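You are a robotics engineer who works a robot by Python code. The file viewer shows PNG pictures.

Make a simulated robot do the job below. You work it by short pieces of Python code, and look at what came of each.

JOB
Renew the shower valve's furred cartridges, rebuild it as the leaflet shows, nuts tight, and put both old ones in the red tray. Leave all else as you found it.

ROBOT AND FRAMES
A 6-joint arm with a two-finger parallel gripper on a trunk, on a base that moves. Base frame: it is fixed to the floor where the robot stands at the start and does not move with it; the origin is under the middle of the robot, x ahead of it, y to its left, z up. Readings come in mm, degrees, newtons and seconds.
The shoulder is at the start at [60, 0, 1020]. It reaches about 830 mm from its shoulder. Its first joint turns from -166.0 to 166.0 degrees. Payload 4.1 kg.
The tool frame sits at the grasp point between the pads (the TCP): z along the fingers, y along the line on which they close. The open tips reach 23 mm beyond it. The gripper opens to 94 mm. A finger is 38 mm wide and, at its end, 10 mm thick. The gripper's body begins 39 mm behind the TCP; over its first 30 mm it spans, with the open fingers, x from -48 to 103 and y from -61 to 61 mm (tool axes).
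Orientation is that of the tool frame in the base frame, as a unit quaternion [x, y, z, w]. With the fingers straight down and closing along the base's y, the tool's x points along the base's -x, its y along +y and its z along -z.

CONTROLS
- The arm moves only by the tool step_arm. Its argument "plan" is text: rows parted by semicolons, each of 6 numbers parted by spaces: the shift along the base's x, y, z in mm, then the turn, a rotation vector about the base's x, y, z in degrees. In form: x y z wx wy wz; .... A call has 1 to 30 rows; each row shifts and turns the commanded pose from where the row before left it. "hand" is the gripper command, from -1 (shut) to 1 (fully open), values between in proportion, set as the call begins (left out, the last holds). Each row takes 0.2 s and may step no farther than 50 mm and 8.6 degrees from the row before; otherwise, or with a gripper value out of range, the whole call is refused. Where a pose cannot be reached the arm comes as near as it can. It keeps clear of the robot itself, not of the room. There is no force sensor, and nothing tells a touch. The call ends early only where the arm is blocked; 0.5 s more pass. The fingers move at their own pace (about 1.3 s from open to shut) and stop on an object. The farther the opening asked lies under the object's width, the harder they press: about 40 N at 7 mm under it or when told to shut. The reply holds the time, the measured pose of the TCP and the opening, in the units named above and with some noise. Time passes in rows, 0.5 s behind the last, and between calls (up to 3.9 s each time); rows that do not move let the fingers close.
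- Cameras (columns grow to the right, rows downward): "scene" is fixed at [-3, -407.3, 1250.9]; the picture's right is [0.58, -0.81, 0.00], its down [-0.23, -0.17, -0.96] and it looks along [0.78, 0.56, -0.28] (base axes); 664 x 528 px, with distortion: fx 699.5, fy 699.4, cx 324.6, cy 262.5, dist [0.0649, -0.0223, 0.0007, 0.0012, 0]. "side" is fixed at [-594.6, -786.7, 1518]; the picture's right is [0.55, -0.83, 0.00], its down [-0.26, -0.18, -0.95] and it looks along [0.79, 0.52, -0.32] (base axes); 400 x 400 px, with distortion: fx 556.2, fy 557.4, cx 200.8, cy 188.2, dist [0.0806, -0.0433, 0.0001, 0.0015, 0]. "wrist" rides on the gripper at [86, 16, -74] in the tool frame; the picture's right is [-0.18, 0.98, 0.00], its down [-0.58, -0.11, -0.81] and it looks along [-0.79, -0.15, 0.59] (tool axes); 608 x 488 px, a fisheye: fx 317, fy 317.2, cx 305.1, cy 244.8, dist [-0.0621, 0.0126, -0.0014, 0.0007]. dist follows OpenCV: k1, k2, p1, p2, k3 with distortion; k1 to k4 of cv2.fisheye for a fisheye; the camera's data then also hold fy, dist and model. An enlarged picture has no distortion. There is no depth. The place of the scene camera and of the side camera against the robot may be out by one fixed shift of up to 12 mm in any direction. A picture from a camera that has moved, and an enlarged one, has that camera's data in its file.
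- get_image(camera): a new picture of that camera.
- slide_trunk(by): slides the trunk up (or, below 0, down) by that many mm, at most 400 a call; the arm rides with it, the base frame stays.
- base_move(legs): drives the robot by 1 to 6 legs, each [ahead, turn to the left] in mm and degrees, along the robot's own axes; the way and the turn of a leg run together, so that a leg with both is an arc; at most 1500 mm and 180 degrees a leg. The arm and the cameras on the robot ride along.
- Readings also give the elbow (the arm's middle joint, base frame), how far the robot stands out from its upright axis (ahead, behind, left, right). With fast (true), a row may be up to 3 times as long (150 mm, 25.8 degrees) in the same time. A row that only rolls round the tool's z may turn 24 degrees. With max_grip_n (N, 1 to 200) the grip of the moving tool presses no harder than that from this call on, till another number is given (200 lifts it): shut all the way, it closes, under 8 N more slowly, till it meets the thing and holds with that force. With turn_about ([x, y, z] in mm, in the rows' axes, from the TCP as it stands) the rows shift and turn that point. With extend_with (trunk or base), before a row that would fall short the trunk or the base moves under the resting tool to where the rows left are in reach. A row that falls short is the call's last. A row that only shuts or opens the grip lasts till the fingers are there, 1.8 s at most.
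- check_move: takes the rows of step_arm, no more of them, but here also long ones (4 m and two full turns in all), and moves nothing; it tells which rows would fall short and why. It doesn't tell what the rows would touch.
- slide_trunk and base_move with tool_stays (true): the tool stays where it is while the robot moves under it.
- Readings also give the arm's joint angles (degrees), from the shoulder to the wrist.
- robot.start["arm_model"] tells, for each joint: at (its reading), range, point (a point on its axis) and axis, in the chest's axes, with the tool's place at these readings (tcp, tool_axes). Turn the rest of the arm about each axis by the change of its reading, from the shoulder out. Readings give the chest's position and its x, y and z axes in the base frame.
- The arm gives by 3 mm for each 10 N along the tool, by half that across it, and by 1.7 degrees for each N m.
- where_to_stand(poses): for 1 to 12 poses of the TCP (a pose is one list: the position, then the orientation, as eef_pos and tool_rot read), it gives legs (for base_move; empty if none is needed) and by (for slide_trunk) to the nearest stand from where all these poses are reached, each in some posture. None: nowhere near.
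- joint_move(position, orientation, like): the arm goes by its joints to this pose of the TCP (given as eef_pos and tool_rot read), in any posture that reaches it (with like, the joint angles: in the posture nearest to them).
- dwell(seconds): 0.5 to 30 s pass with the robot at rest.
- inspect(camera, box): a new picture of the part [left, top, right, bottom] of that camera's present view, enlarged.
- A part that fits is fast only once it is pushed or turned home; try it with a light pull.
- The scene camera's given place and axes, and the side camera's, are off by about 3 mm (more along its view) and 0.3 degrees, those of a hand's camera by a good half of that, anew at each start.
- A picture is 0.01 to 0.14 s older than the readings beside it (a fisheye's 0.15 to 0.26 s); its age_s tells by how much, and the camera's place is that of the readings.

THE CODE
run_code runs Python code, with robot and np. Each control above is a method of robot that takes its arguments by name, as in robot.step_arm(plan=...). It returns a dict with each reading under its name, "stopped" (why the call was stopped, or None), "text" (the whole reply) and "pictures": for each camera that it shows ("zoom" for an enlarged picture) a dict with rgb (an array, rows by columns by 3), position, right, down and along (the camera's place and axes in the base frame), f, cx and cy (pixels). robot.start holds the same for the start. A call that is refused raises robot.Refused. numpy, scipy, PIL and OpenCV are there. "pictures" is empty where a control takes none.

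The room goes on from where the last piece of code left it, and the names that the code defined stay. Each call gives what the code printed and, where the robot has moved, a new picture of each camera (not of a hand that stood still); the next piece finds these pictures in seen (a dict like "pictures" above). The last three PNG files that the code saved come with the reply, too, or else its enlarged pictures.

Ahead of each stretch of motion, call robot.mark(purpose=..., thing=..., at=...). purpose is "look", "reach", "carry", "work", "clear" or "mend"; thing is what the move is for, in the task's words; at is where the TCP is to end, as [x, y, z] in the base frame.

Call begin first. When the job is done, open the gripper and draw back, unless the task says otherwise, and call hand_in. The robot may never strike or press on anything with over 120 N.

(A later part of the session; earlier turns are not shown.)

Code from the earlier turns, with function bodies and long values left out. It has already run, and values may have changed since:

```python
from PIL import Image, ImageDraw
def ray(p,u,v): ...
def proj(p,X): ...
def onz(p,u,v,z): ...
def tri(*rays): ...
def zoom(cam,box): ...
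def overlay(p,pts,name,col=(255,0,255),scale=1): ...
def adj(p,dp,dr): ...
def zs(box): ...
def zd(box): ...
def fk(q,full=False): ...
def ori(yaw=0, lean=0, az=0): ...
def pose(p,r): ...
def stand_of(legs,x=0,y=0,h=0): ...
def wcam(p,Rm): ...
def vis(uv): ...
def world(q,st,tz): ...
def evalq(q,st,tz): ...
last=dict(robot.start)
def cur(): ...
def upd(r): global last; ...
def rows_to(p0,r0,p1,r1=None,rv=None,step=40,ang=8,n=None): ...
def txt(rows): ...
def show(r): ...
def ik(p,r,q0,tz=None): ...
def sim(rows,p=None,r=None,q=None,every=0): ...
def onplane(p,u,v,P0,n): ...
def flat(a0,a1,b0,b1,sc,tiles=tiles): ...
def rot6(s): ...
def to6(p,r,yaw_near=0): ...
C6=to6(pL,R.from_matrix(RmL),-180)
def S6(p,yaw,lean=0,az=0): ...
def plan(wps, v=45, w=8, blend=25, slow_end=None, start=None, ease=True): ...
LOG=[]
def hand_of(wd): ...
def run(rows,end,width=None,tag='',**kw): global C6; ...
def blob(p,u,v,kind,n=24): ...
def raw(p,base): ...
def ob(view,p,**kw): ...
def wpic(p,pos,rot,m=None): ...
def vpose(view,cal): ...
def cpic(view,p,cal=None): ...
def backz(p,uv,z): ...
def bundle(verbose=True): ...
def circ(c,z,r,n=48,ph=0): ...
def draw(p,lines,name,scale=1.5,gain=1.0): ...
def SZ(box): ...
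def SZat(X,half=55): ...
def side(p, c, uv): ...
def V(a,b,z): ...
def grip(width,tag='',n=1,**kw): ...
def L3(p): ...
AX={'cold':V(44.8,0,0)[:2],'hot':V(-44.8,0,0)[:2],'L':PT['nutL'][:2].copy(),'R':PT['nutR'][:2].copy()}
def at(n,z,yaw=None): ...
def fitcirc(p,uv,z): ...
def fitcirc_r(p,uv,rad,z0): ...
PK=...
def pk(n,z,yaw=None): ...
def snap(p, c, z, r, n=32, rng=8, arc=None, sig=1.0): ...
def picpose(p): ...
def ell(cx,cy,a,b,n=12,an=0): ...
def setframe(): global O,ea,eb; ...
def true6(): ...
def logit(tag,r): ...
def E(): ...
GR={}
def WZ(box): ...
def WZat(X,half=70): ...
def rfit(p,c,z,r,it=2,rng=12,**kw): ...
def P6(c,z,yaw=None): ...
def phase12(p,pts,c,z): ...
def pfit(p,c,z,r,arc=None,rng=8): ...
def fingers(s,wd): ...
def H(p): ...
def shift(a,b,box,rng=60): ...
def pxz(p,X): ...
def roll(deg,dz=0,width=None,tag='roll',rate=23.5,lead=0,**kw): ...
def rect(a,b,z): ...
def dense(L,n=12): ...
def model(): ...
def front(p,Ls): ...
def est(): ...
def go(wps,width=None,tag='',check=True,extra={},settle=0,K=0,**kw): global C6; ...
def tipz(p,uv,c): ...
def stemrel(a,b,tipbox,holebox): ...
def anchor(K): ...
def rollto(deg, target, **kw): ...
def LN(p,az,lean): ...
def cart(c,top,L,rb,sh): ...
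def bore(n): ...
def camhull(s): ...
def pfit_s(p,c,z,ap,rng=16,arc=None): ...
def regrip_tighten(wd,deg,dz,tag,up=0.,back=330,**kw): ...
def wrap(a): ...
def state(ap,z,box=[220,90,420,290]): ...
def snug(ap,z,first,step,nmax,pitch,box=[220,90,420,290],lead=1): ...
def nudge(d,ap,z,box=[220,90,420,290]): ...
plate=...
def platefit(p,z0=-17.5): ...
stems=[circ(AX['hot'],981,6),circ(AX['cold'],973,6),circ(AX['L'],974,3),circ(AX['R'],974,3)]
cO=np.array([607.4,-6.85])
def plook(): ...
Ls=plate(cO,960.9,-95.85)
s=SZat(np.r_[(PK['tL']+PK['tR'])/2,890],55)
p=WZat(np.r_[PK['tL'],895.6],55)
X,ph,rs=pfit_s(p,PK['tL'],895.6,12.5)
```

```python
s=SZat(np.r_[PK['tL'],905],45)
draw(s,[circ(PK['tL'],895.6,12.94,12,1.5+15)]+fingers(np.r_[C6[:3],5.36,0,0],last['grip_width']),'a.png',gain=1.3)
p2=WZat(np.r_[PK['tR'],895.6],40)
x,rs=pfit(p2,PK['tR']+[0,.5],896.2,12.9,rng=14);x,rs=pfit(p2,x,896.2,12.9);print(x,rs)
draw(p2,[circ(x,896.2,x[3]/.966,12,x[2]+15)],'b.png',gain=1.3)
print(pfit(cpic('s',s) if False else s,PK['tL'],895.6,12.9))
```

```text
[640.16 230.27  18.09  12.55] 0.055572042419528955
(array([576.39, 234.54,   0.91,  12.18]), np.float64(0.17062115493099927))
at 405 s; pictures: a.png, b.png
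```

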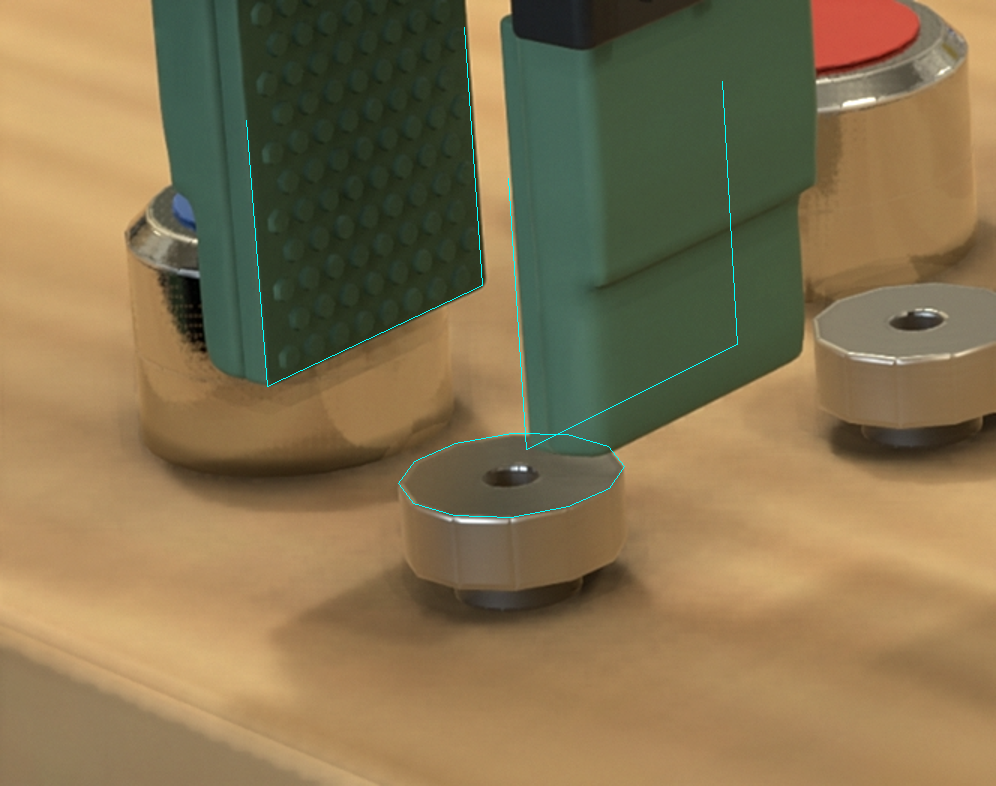

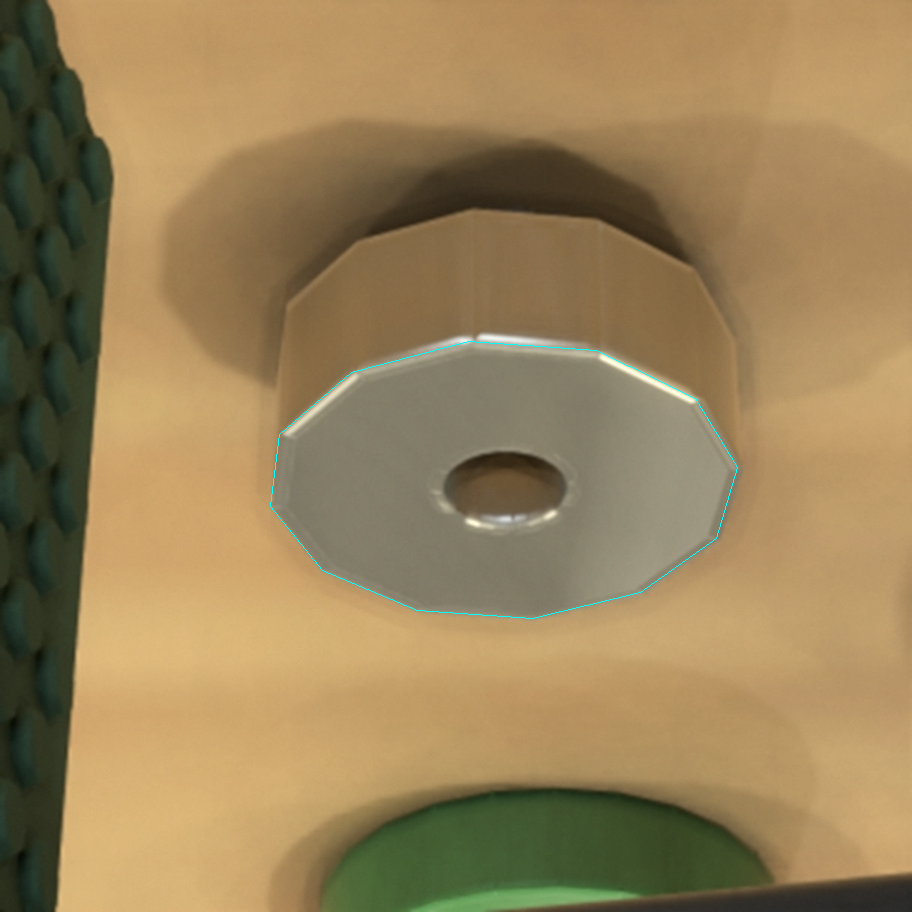

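```python
PK['tR']=np.array([640.0,230.0]);PK['tL']=np.array([576.6,234.8])
go([pk('tL',914,1.8),pk('tL',907.0,1.8)],width=34,tag='down',slow_end=6)
grip(0,'shut')
TB=[240,110,380,250]
p=WZ(TB);h=H(p);print(pfit(h,(0,0),-11.4,12.9,rng=14),pfit_s(h,(0,0),-11.4,12.6),est())
draw(h,[circ((0,0),-11.4,13.05,12,15),circ((0,0),-11.4,3.2)],'a.png',gain=1.4)
s=SZat(np.r_[PK['tL'],900],45)
draw(s,[circ(C6[:2],895.6,12.94,12,1.5+15)]+fingers(C6,last['grip_width']),'b.png',gain=1.3)
```

```text
down t406.2 cmd [576.6 234.8 907.    1.8] pic-cmd [-0.54  1.42 -0.74 -0.24 -0.18  0.19] read-cmd [-1.5  1.3 -2.1 -0.2] w 34.0 J7 -35.7
shut t407.0 cmd [576.6 234.8 907.    1.8] pic-cmd [-0.54  1.43 -0.84 -0.24 -0.17  0.19] read-cmd [-1.6  1.3 -2.2 -0.2] w 23.6 J7 -35.7
(array([ 1.61, -0.25, 28.85, 12.94]), np.float64(0.10146053751339501)) (array([-0.15, -0.08, -9.61]), np.float64(0.12799592099921853), np.float64(0.10295339525053304)) [576.48 236.02 906.58   1.58  -0.26   0.21]
at 407 s; pictures: scene, wrist, side, a.png, b.png
```

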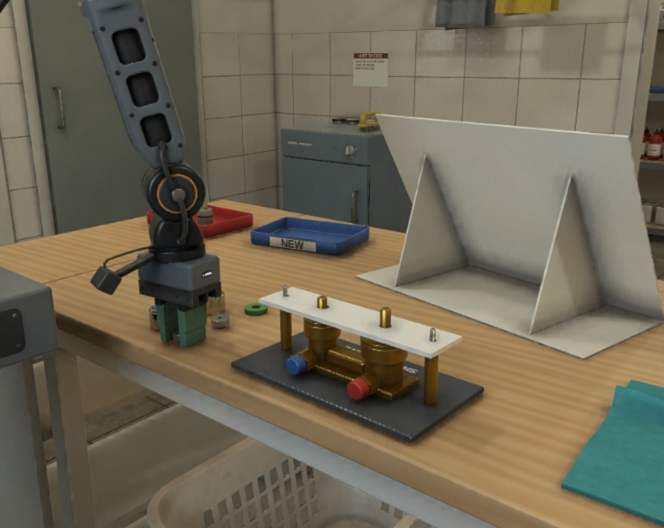

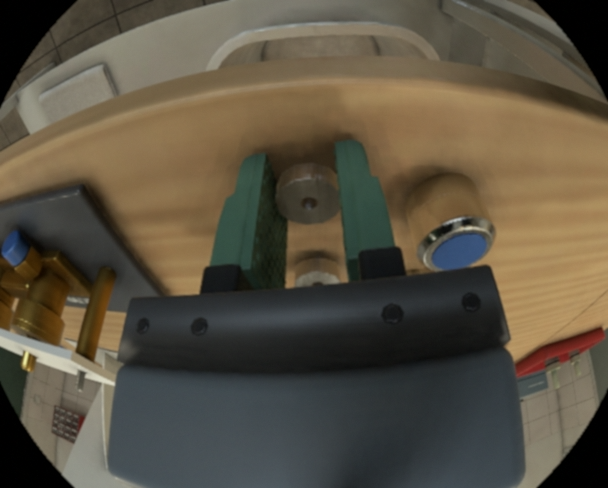

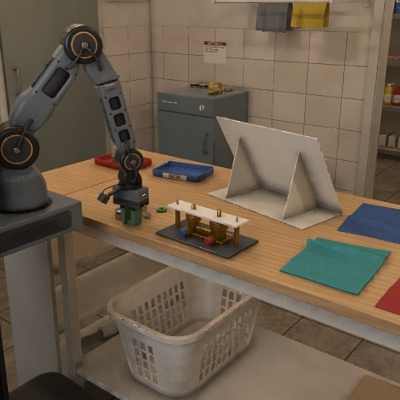

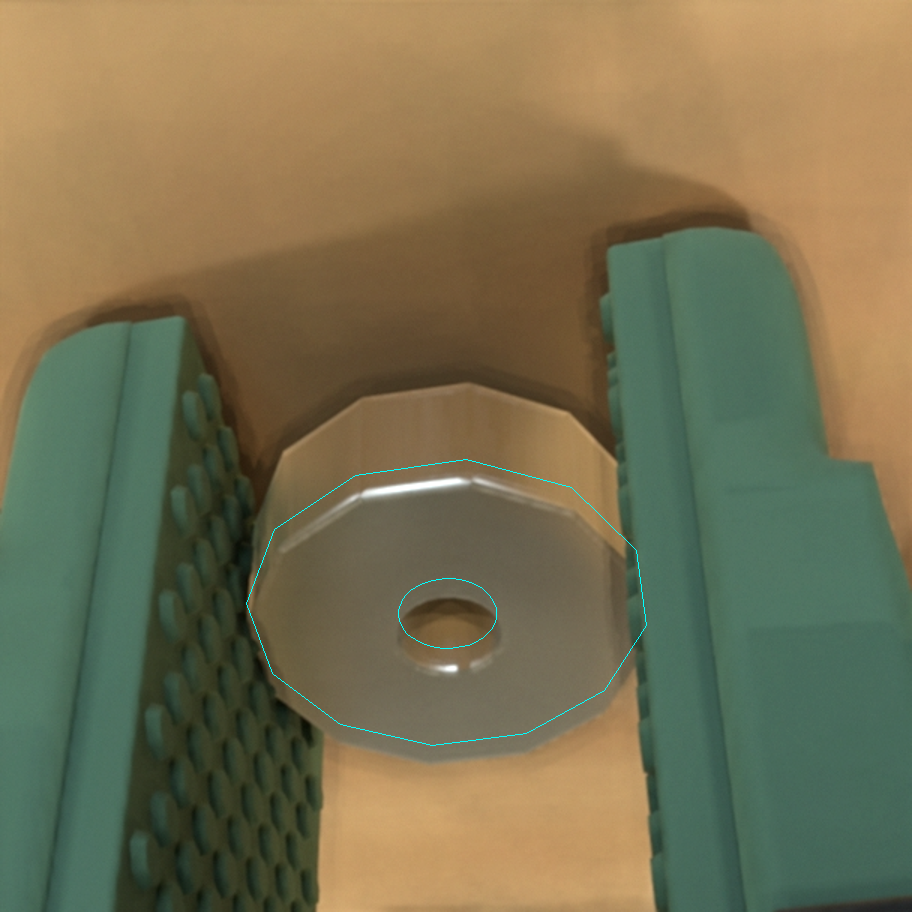

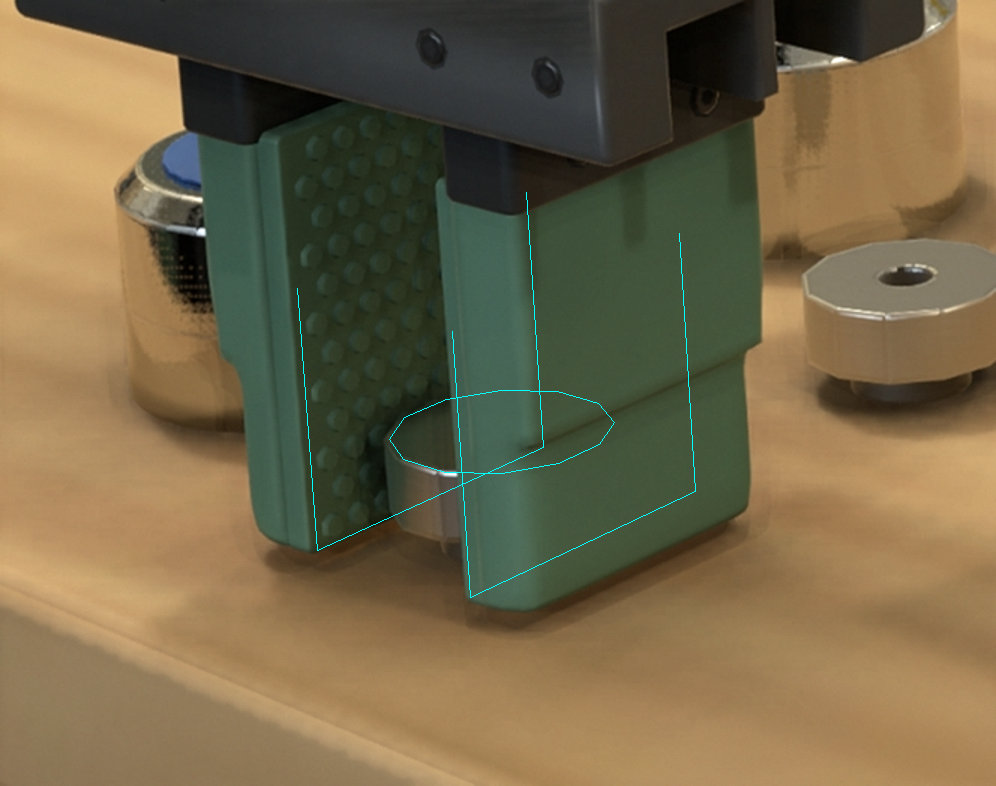

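```python
GR['tL2']=p
robot.mark(purpose='carry',thing='thumb nut',at=[618.1,97.5,988])
anchor(.4)
go([pk('tL',935,1.8),P6(np.array([596,172.]),1016,18),at('L',1016,39),at('L',1001.5,39)],tag='over L',blend=[20,35,12],slow_end=4,settle=2)
def nlook(n,zt=-10.5):
    e=est();print('est',e)
    p=WZ([255,125,365,235]);c=C6[:2];z=C6[2]+zt
    st=[circ(AX[n],974,3),circ(AX[n],960.9,3.7),circ(AX[n],960.9,3)]
    nut=[circ(c,z,13,12,e[3]+15),circ(c,z,3.2),circ(c,z-14,8),circ(c,z-9,13,12,e[3]+15)]
    draw(p,st+nut,'a.png',gain=1.3)
    s=SZat(np.r_[AX[n],976],40);draw(s,st+nut+fingers(np.r_[C6[:3],e[3],0,0],last['grip_width']),'b.png',gain=1.3)
    return p,s
p,s=nlook('L')
```

```text
over L t409.8 cmd [ 618.08   97.46 1001.5    39.  ] pic-cmd [-0.    0.37 -0.07 -0.31 -0.03  0.04] read-cmd [-0.18  1.64 -0.8  -0.36] w 23.6 J7 -86.0
est [ 618.94   98.32 1002.16   38.67   -0.09    0.06]
at 410 s; pictures: scene, wrist, side, a.png, b.png
```

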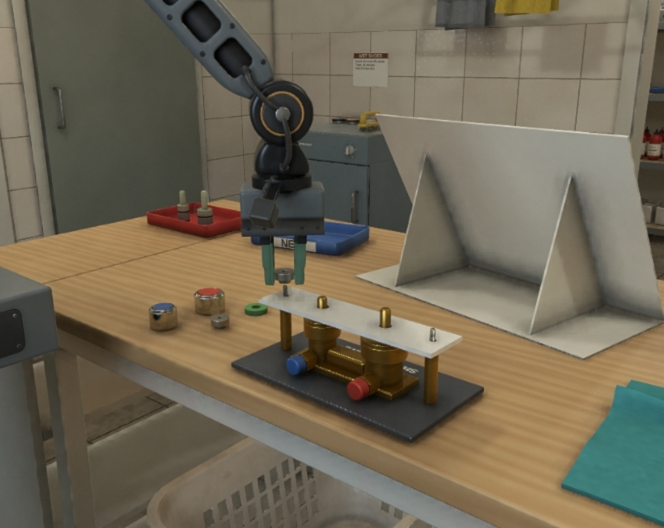

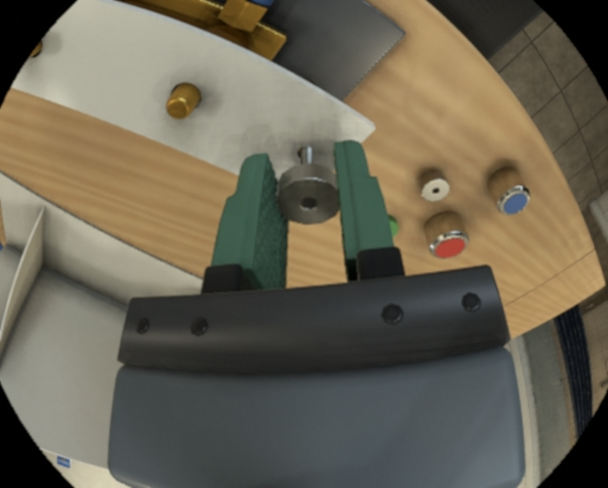

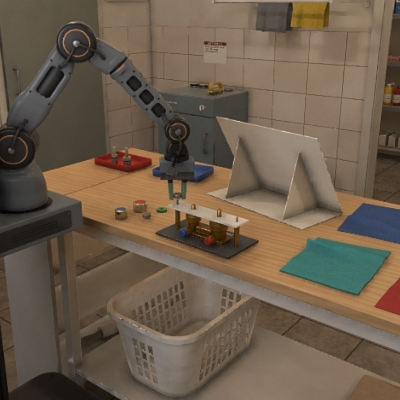

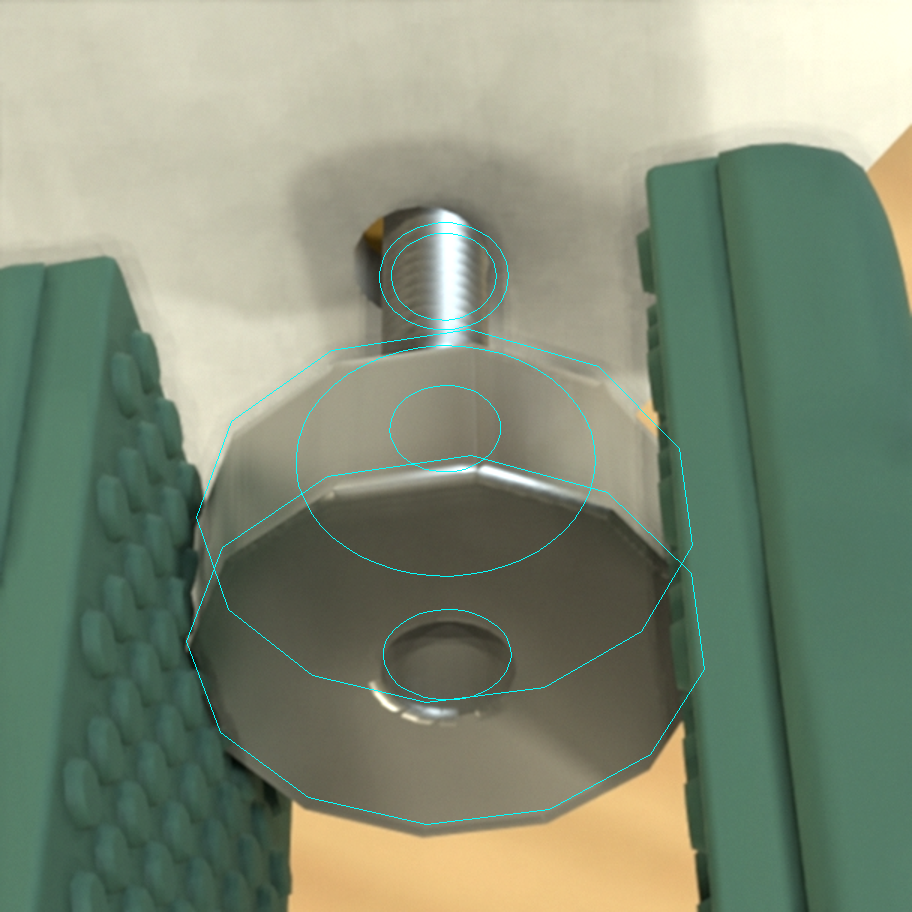

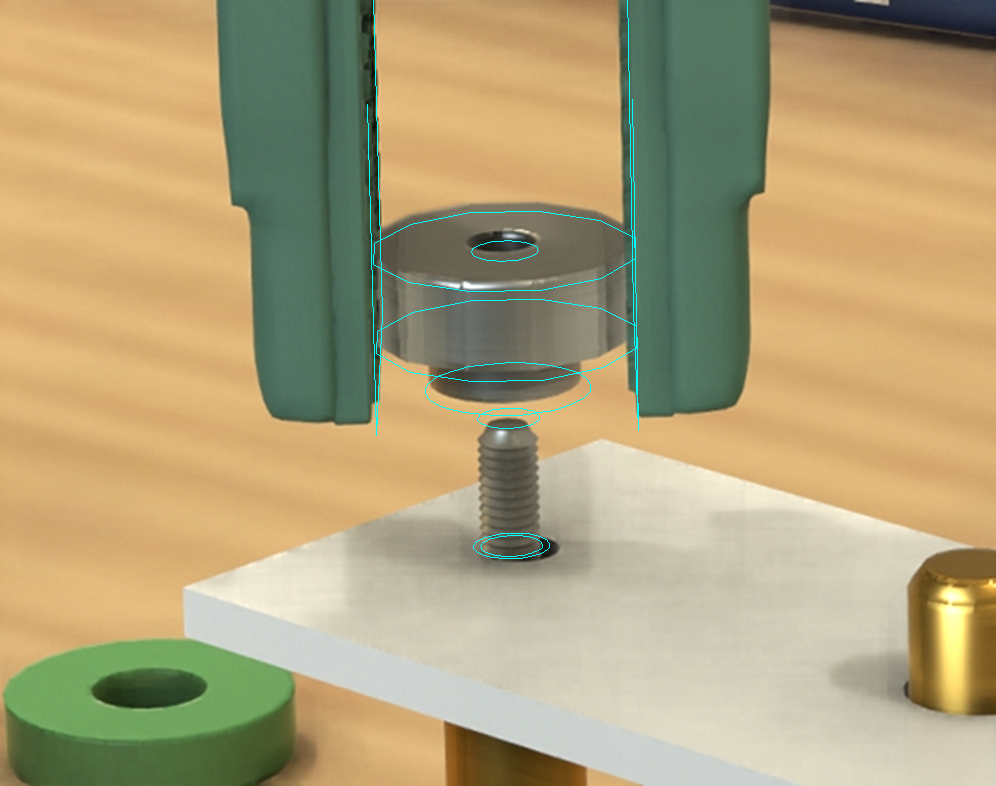

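```python
C6[:3]+=[0.84,1.19,0.4]
go([at('L',1000,39),at('L',987.3,39)],tag='onto thread',v=7,blend=1,slow_end=3,settle=2)
p,s=nlook('L',-10.3);print(pfit_s(H(p),(0,0),-10.5,12.6))
```

```text
onto thread t410.9 cmd [618.08  97.46 987.3   39.  ] pic-cmd [-1.63 -1.33  0.4  -0.36  0.03  0.09] read-cmd [-2.28  0.44 -0.9  -0.36] w 23.4 J7 -86.3
est [617.08  96.87 988.15  38.64  -0.     0.1 ]
(array([ 0.73, -0.11, -9.99]), np.float64(21.266527961052695), np.float64(0.0516621143193321))
at 411 s; pictures: scene, wrist, side, a.png, b.png
```

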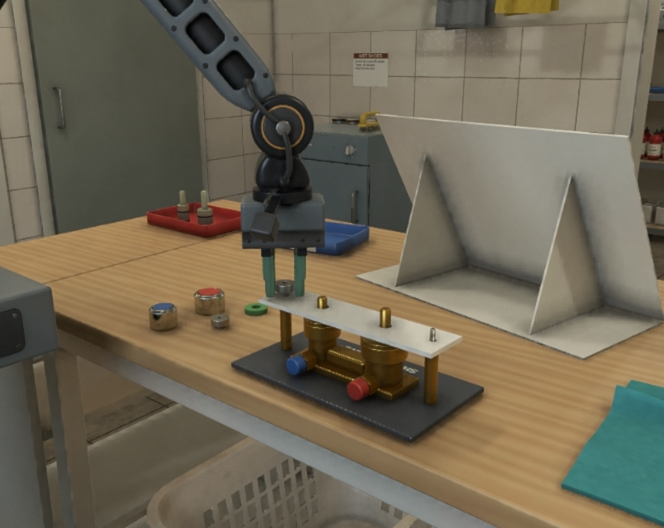

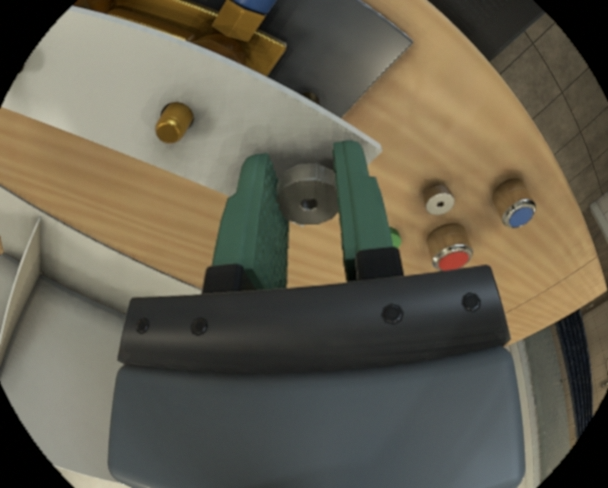

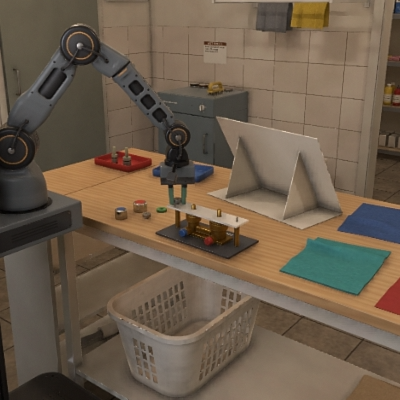

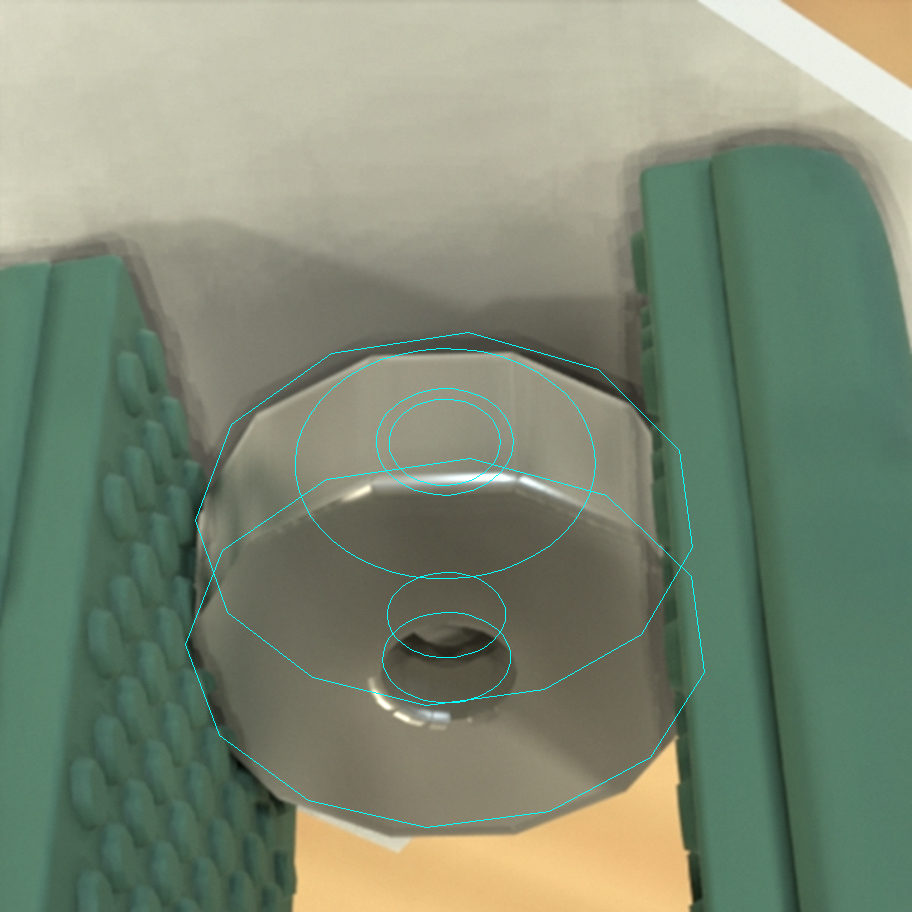

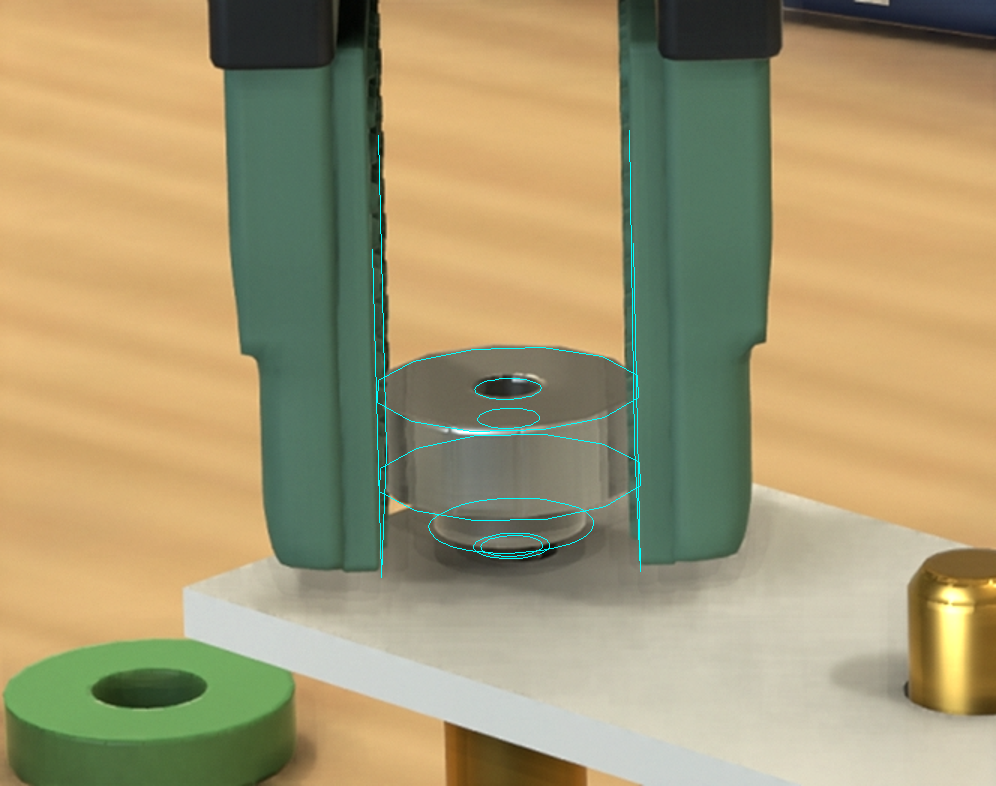

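```python
robot.mark(purpose='work',thing='thumb nut',at=[618.1,97.5,985.5])
def ntop(n,name='b.png',zs=(974.9,),half=30):
    s=SZat(np.r_[AX[n],970],half);draw(s,[circ(AX[n],z,r) for z in zs for r in(12.9,3.2)]+[circ(AX[n],960.9,7.5)],name,gain=1.3);return s
sL0=ntop('L','a.png')
roll(-253,-0.7,tag='tighten 0')
p,ph,ye,rs,X=state(12.6,-10.2,TB);print(ph,ye,rs,X,est())
sL1=ntop('L')
```

```text
tighten 0 t413.9 cmd [ 618.08   97.46  986.6  -214.  ] pic-cmd [ 0.02 -1.57 -0.18 -0.43 -0.1  -0.06] read-cmd [-1.78 -0.46 -0.2  -0.33] w 23.4 J7 166.5
-8.578458514732759 -0.38340854075573816 0.13215381782935687 [ 0.57 -0.09 -9.8 ] [ 618.15   96.3   987.51 -214.38   -0.01   -0.1 ]
at 414 s; pictures: scene, wrist, side, a.png, b.png
```

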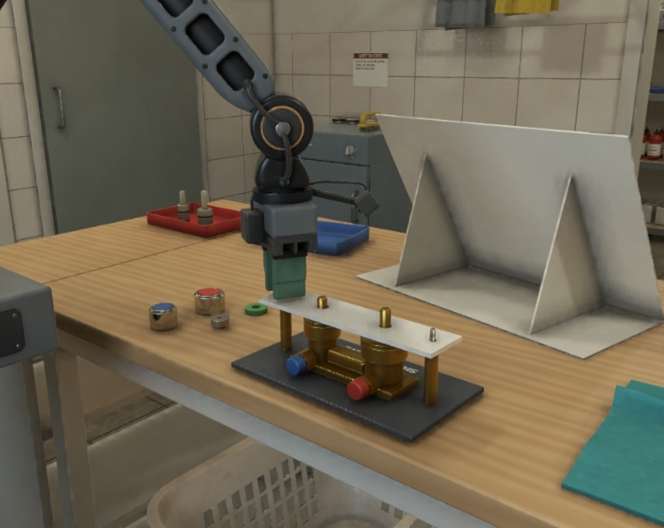

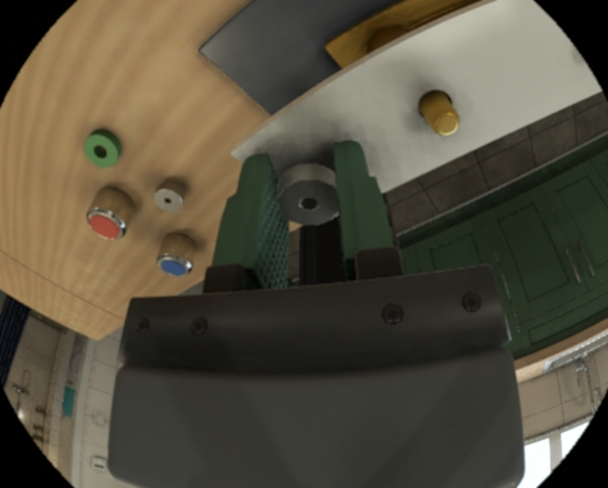

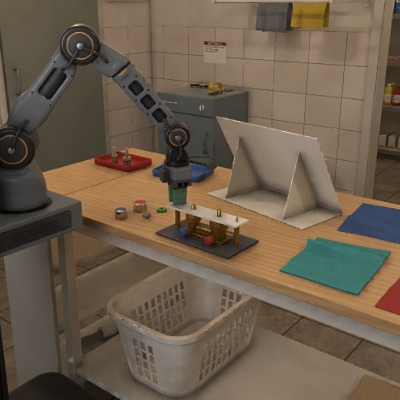

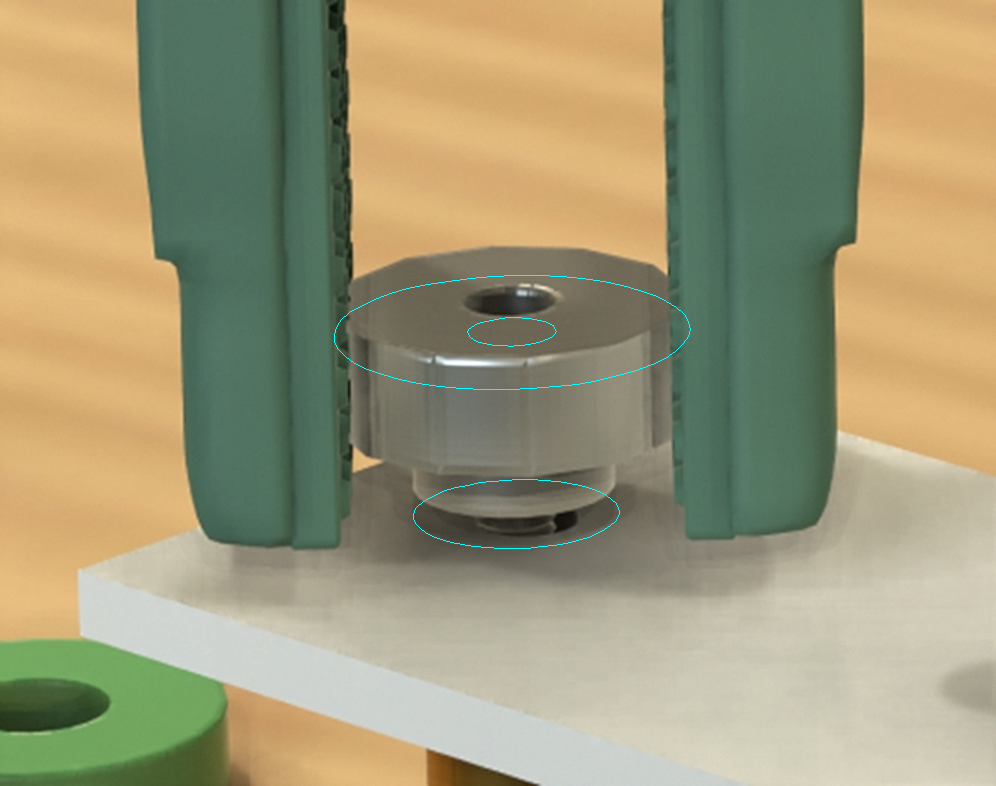

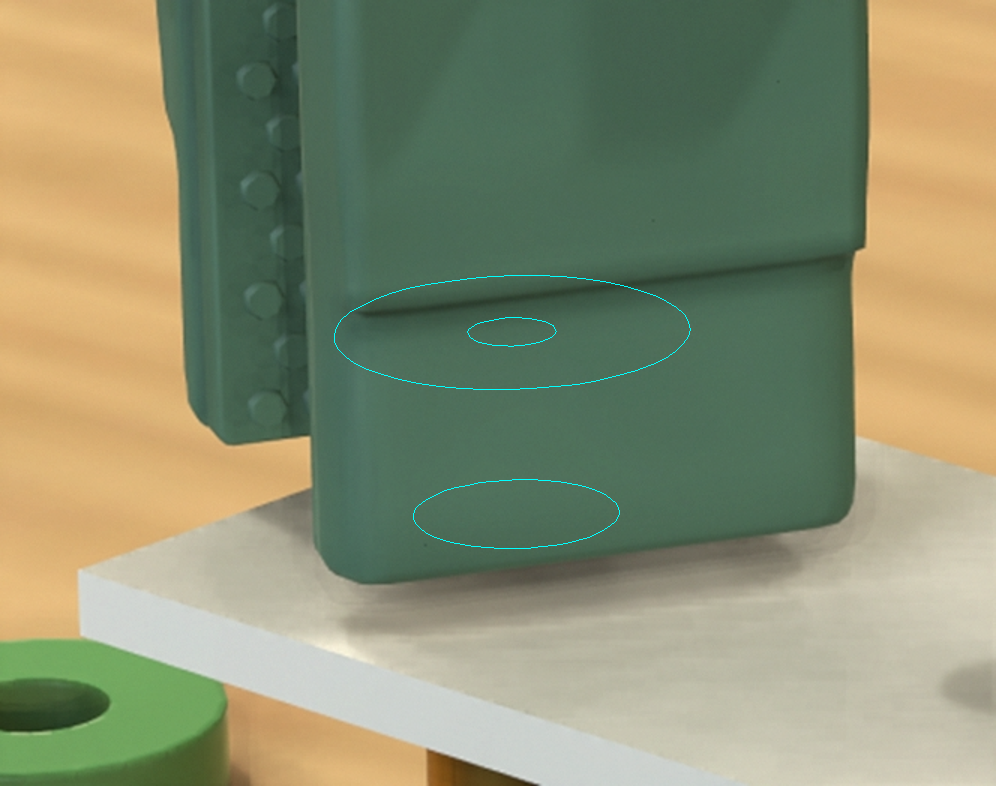

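```python
C6[:3]+=[0,-.5,0]
run([np.array([0,.25,0,0,0,0])]*1,C6+[0,.25,0,0,0,0],34,'open') if False else None
def back(deg,dxyz=(0,0,0),wd=34):
    # open while the first row shifts a little, then roll back
    n=int(np.ceil(abs(deg)/23.5-1.25))+2;wt=np.ones(n);wt[0]=.6;wt[-2]=.5;wt[-1]=.15;wt/=wt.sum()
    while abs(deg)*wt.max()>23.8: wt=np.insert(wt,1,wt.max());wt/=wt.sum()
    rows=[np.zeros(6)]+[np.array([0,0,0,0,0,deg*k]) for k in wt]
    rows[-1][:3]=dxyz
    return run(rows,C6+np.r_[dxyz,deg,0,0],wd,'back')
back(321.5,(0,.5,0))
p,ph,ye,rs,X=state(12.6,-10.2,TB);print(ph,ye,rs,X,est())
roll(-321.5,-0.9,width=0,lead=1,tag='tighten 1')
p,ph,ye,rs,X=state(12.6,-10.2,TB);print(ph,ye,rs,X,est())
draw(H(p),[circ(X,X[2],13.05,12,ph+15)],'a.png',gain=1.4)
```

```text
back t418.2 cmd [618.08  97.46 986.6  107.5 ] pic-cmd [-0.7  -0.61  1.15 -0.44  0.04 -0.01] read-cmd [-1.18 -0.56 -2.5  -0.41] w 34.0 J7 -154.9
0.07469674684384486 -0.426541909365028 0.0315842258095147 [ 0.67  0.27 -9.14] [618.09  96.73 987.03 107.07   0.06  -0.04]
tighten 1 t422.4 cmd [ 618.08   97.46  985.7  -214.  ] pic-cmd [ 0.63 -0.24 -1.8  -0.45  0.14 -0.14] read-cmd [-2.28 -0.46 -0.9  -0.44] w 23.1 J7 166.4
6.477026104446395 -0.445394813023654 0.2233366688894316 [-1.58  0.12 -6.84] [ 618.21   96.96  985.45 -214.45    0.11   -0.14]
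at 422 s; pictures: scene, wrist, side, a.png
```

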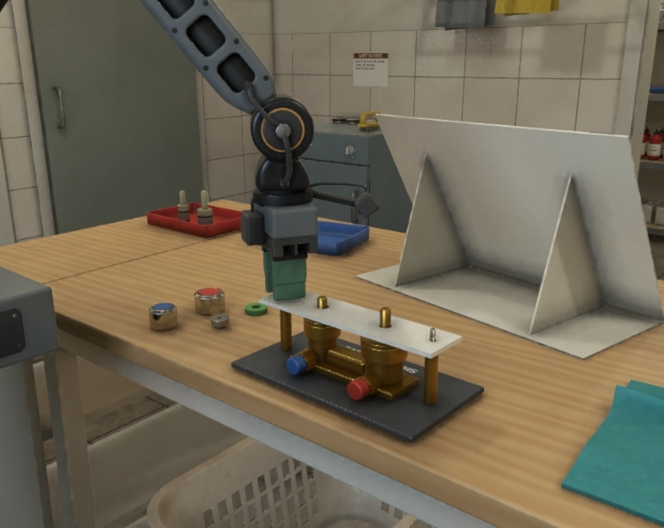

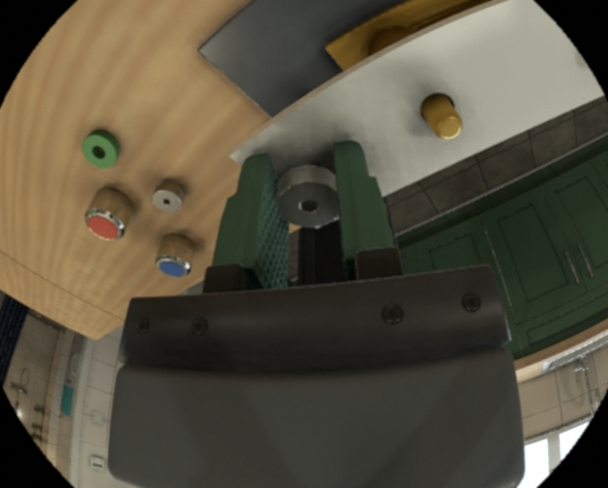

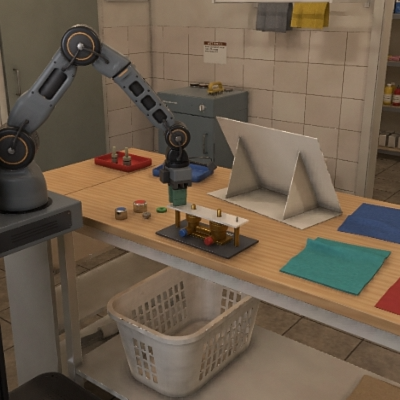

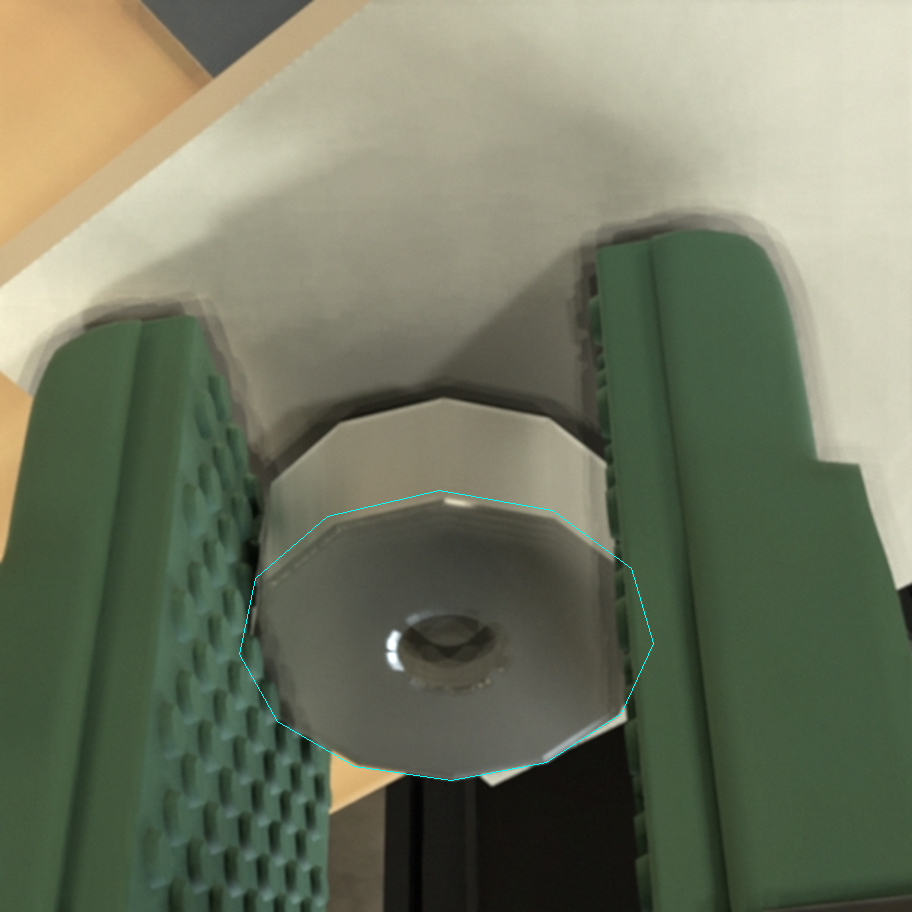

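```python
back(306.5,(0,0,1.0))
p,ph,ye,rs,X=state(12.6,-10.2,TB);print(ph,ye,rs,X,est())
roll(-233.5,-0.6,width=0,lead=1,tag='tighten 2')
p,ph,ye,rs,X=state(12.6,-10.2,TB);print(ph,ye,rs,X,est())
draw(H(p),[circ(X,X[2],13.05,12,ph+15)],'a.png',gain=1.4)
sL2=ntop('L')
```

```text
back t426.4 cmd [618.08  97.46 986.7   92.5 ] pic-cmd [-0.9  -1.62 -2.46 -0.4   0.09 -0.04] read-cmd [-2.28 -0.76 -1.8  -0.39] w 34.2 J7 -140.0
1.4349971333653748 -0.39677451100551764 0.315012701649251 [-3.89  0.92 -5.01] [617.44  96.12 985.67  92.1    0.09  -0.06]
tighten 2 t429.8 cmd [ 618.08   97.46  986.1  -141.  ] pic-cmd [-0.73 -0.71 -2.58 -0.62  0.24 -0.08] read-cmd [-1.98 -0.36 -1.6  -0.57] w 23.3 J7 93.6
-4.194959925369147 -0.5948217122643484 0.1033789268346208 [-0.09 -0.06 -8.28] [ 617.68   96.78  985.11 -141.59    0.3    -0.04]
at 430 s; pictures: scene, wrist, side, a.png, b.png
```

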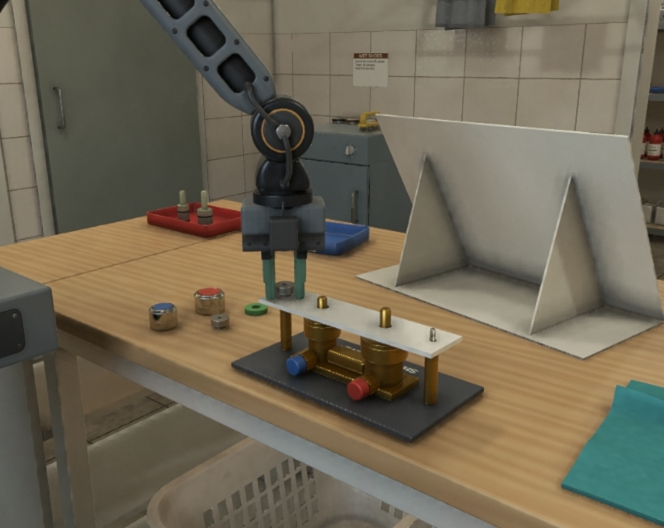

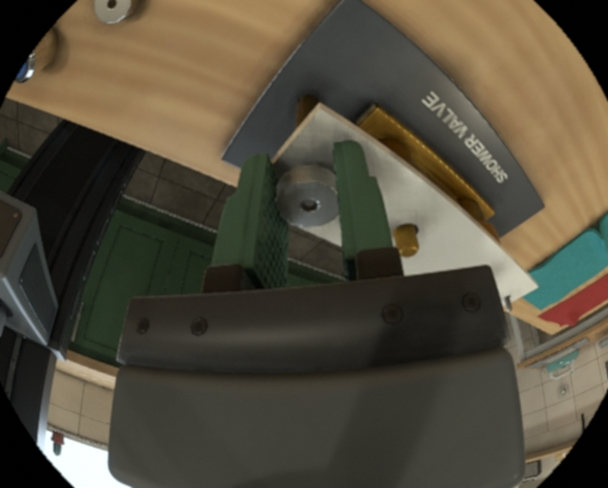

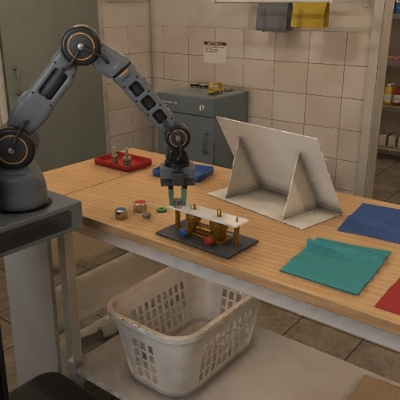

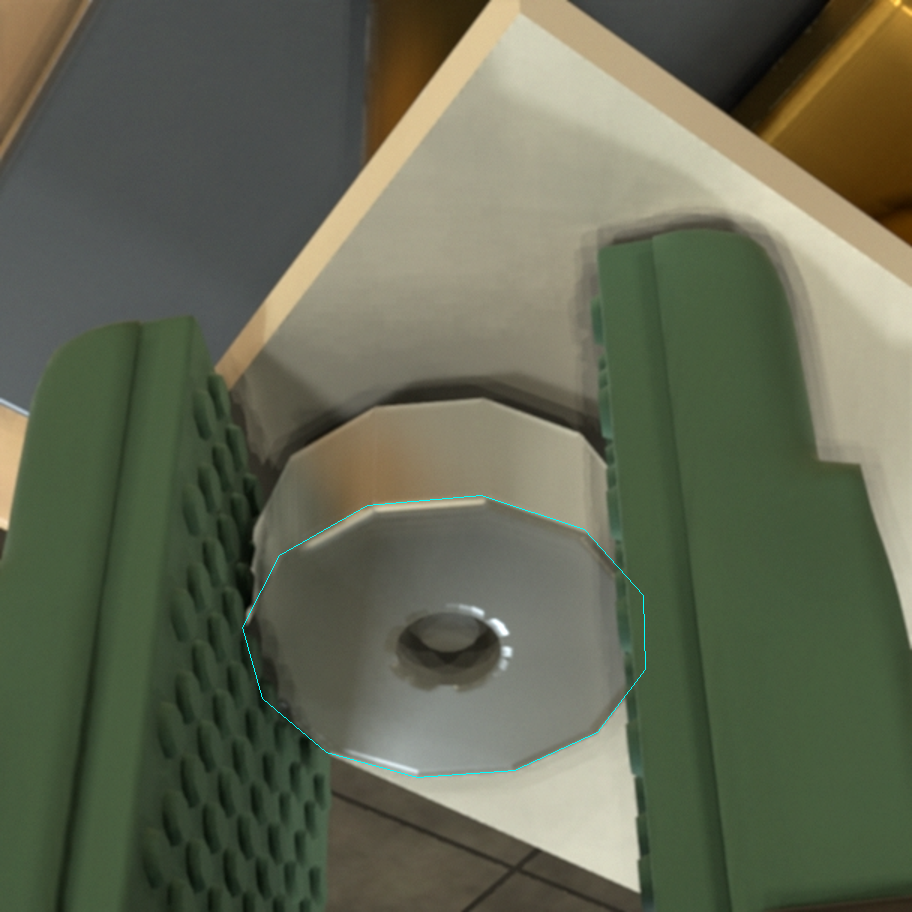

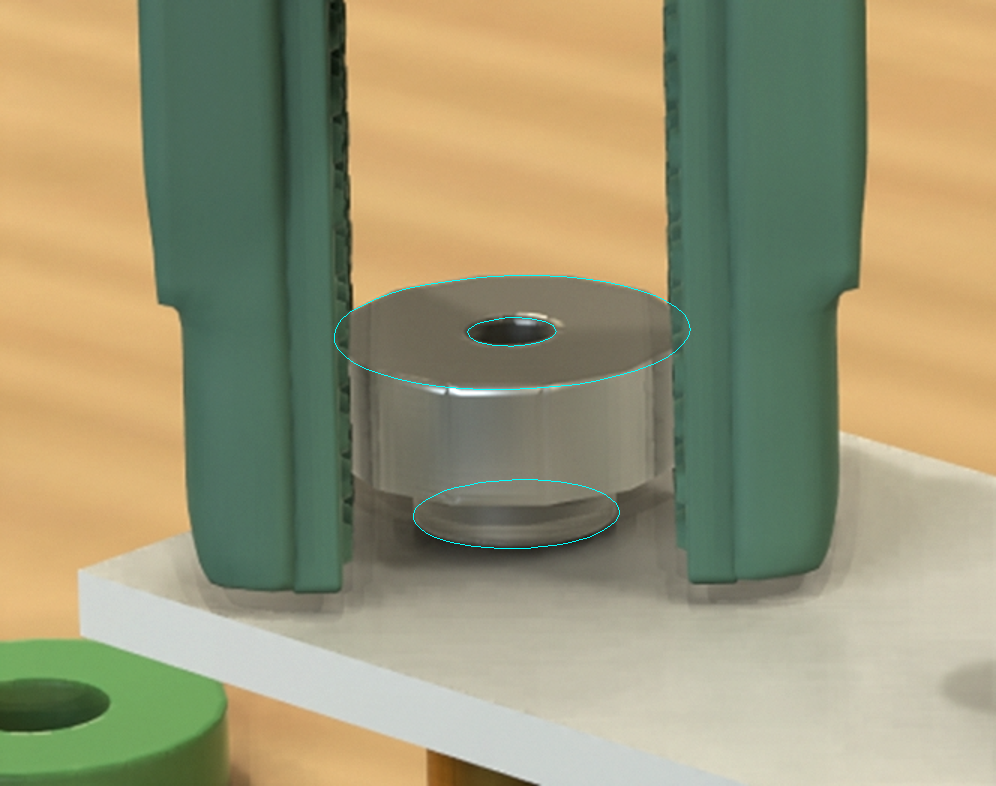

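```python
def vphase(p,zt=-9.2,hgt=9.3):
    # phase from the nut's near lower silhouette and far top silhouette
    h=H(p);X,ph,rs=pfit_s(h,(0.5,0),zt,12.6,rng=12);return wrap(ph),rs,X
ims=[p]
for d in(36,37):
    run([np.array([0,0,-.03,0,0,-d/2])]*2+[np.zeros(6)],C6+[0,0,-.06,-d,0,0],tag='snug')
    q=WZ(TB);ims.append(q);print(vphase(q),est()[3]-C6[3])
Image.fromarray(np.hstack([i['rgb'][230:560,130:470] for i in ims])).resize((1530,495),Image.BICUBIC).save('a.png')
```

```text
snug t430.7 cmd [ 618.08   97.46  986.04 -177.  ] pic-cmd [-0.4  -1.92 -1.49 -0.37  0.01 -0.1 ] read-cmd [-2.08 -0.36 -1.64 -0.36] w 23.3 J7 129.3
(np.float64(-4.768588171855271), np.float64(0.058074760653542334), array([  4.87,  -0.74, -12.76])) -0.36887809449765996
snug t431.5 cmd [ 618.08   97.46  985.98 -214.  ] pic-cmd [-0.47 -0.58 -1.99 -0.33 -0.02 -0.08] read-cmd [-2.08 -0.36 -1.68 -0.3 ] w 23.3 J7 166.3
(np.float64(-5.398816326607815), np.float64(0.12546714846434792), array([ 0.61, -0.15, -8.86])) -0.31521763396369806
at 432 s; pictures: scene, wrist, side, a.png
```

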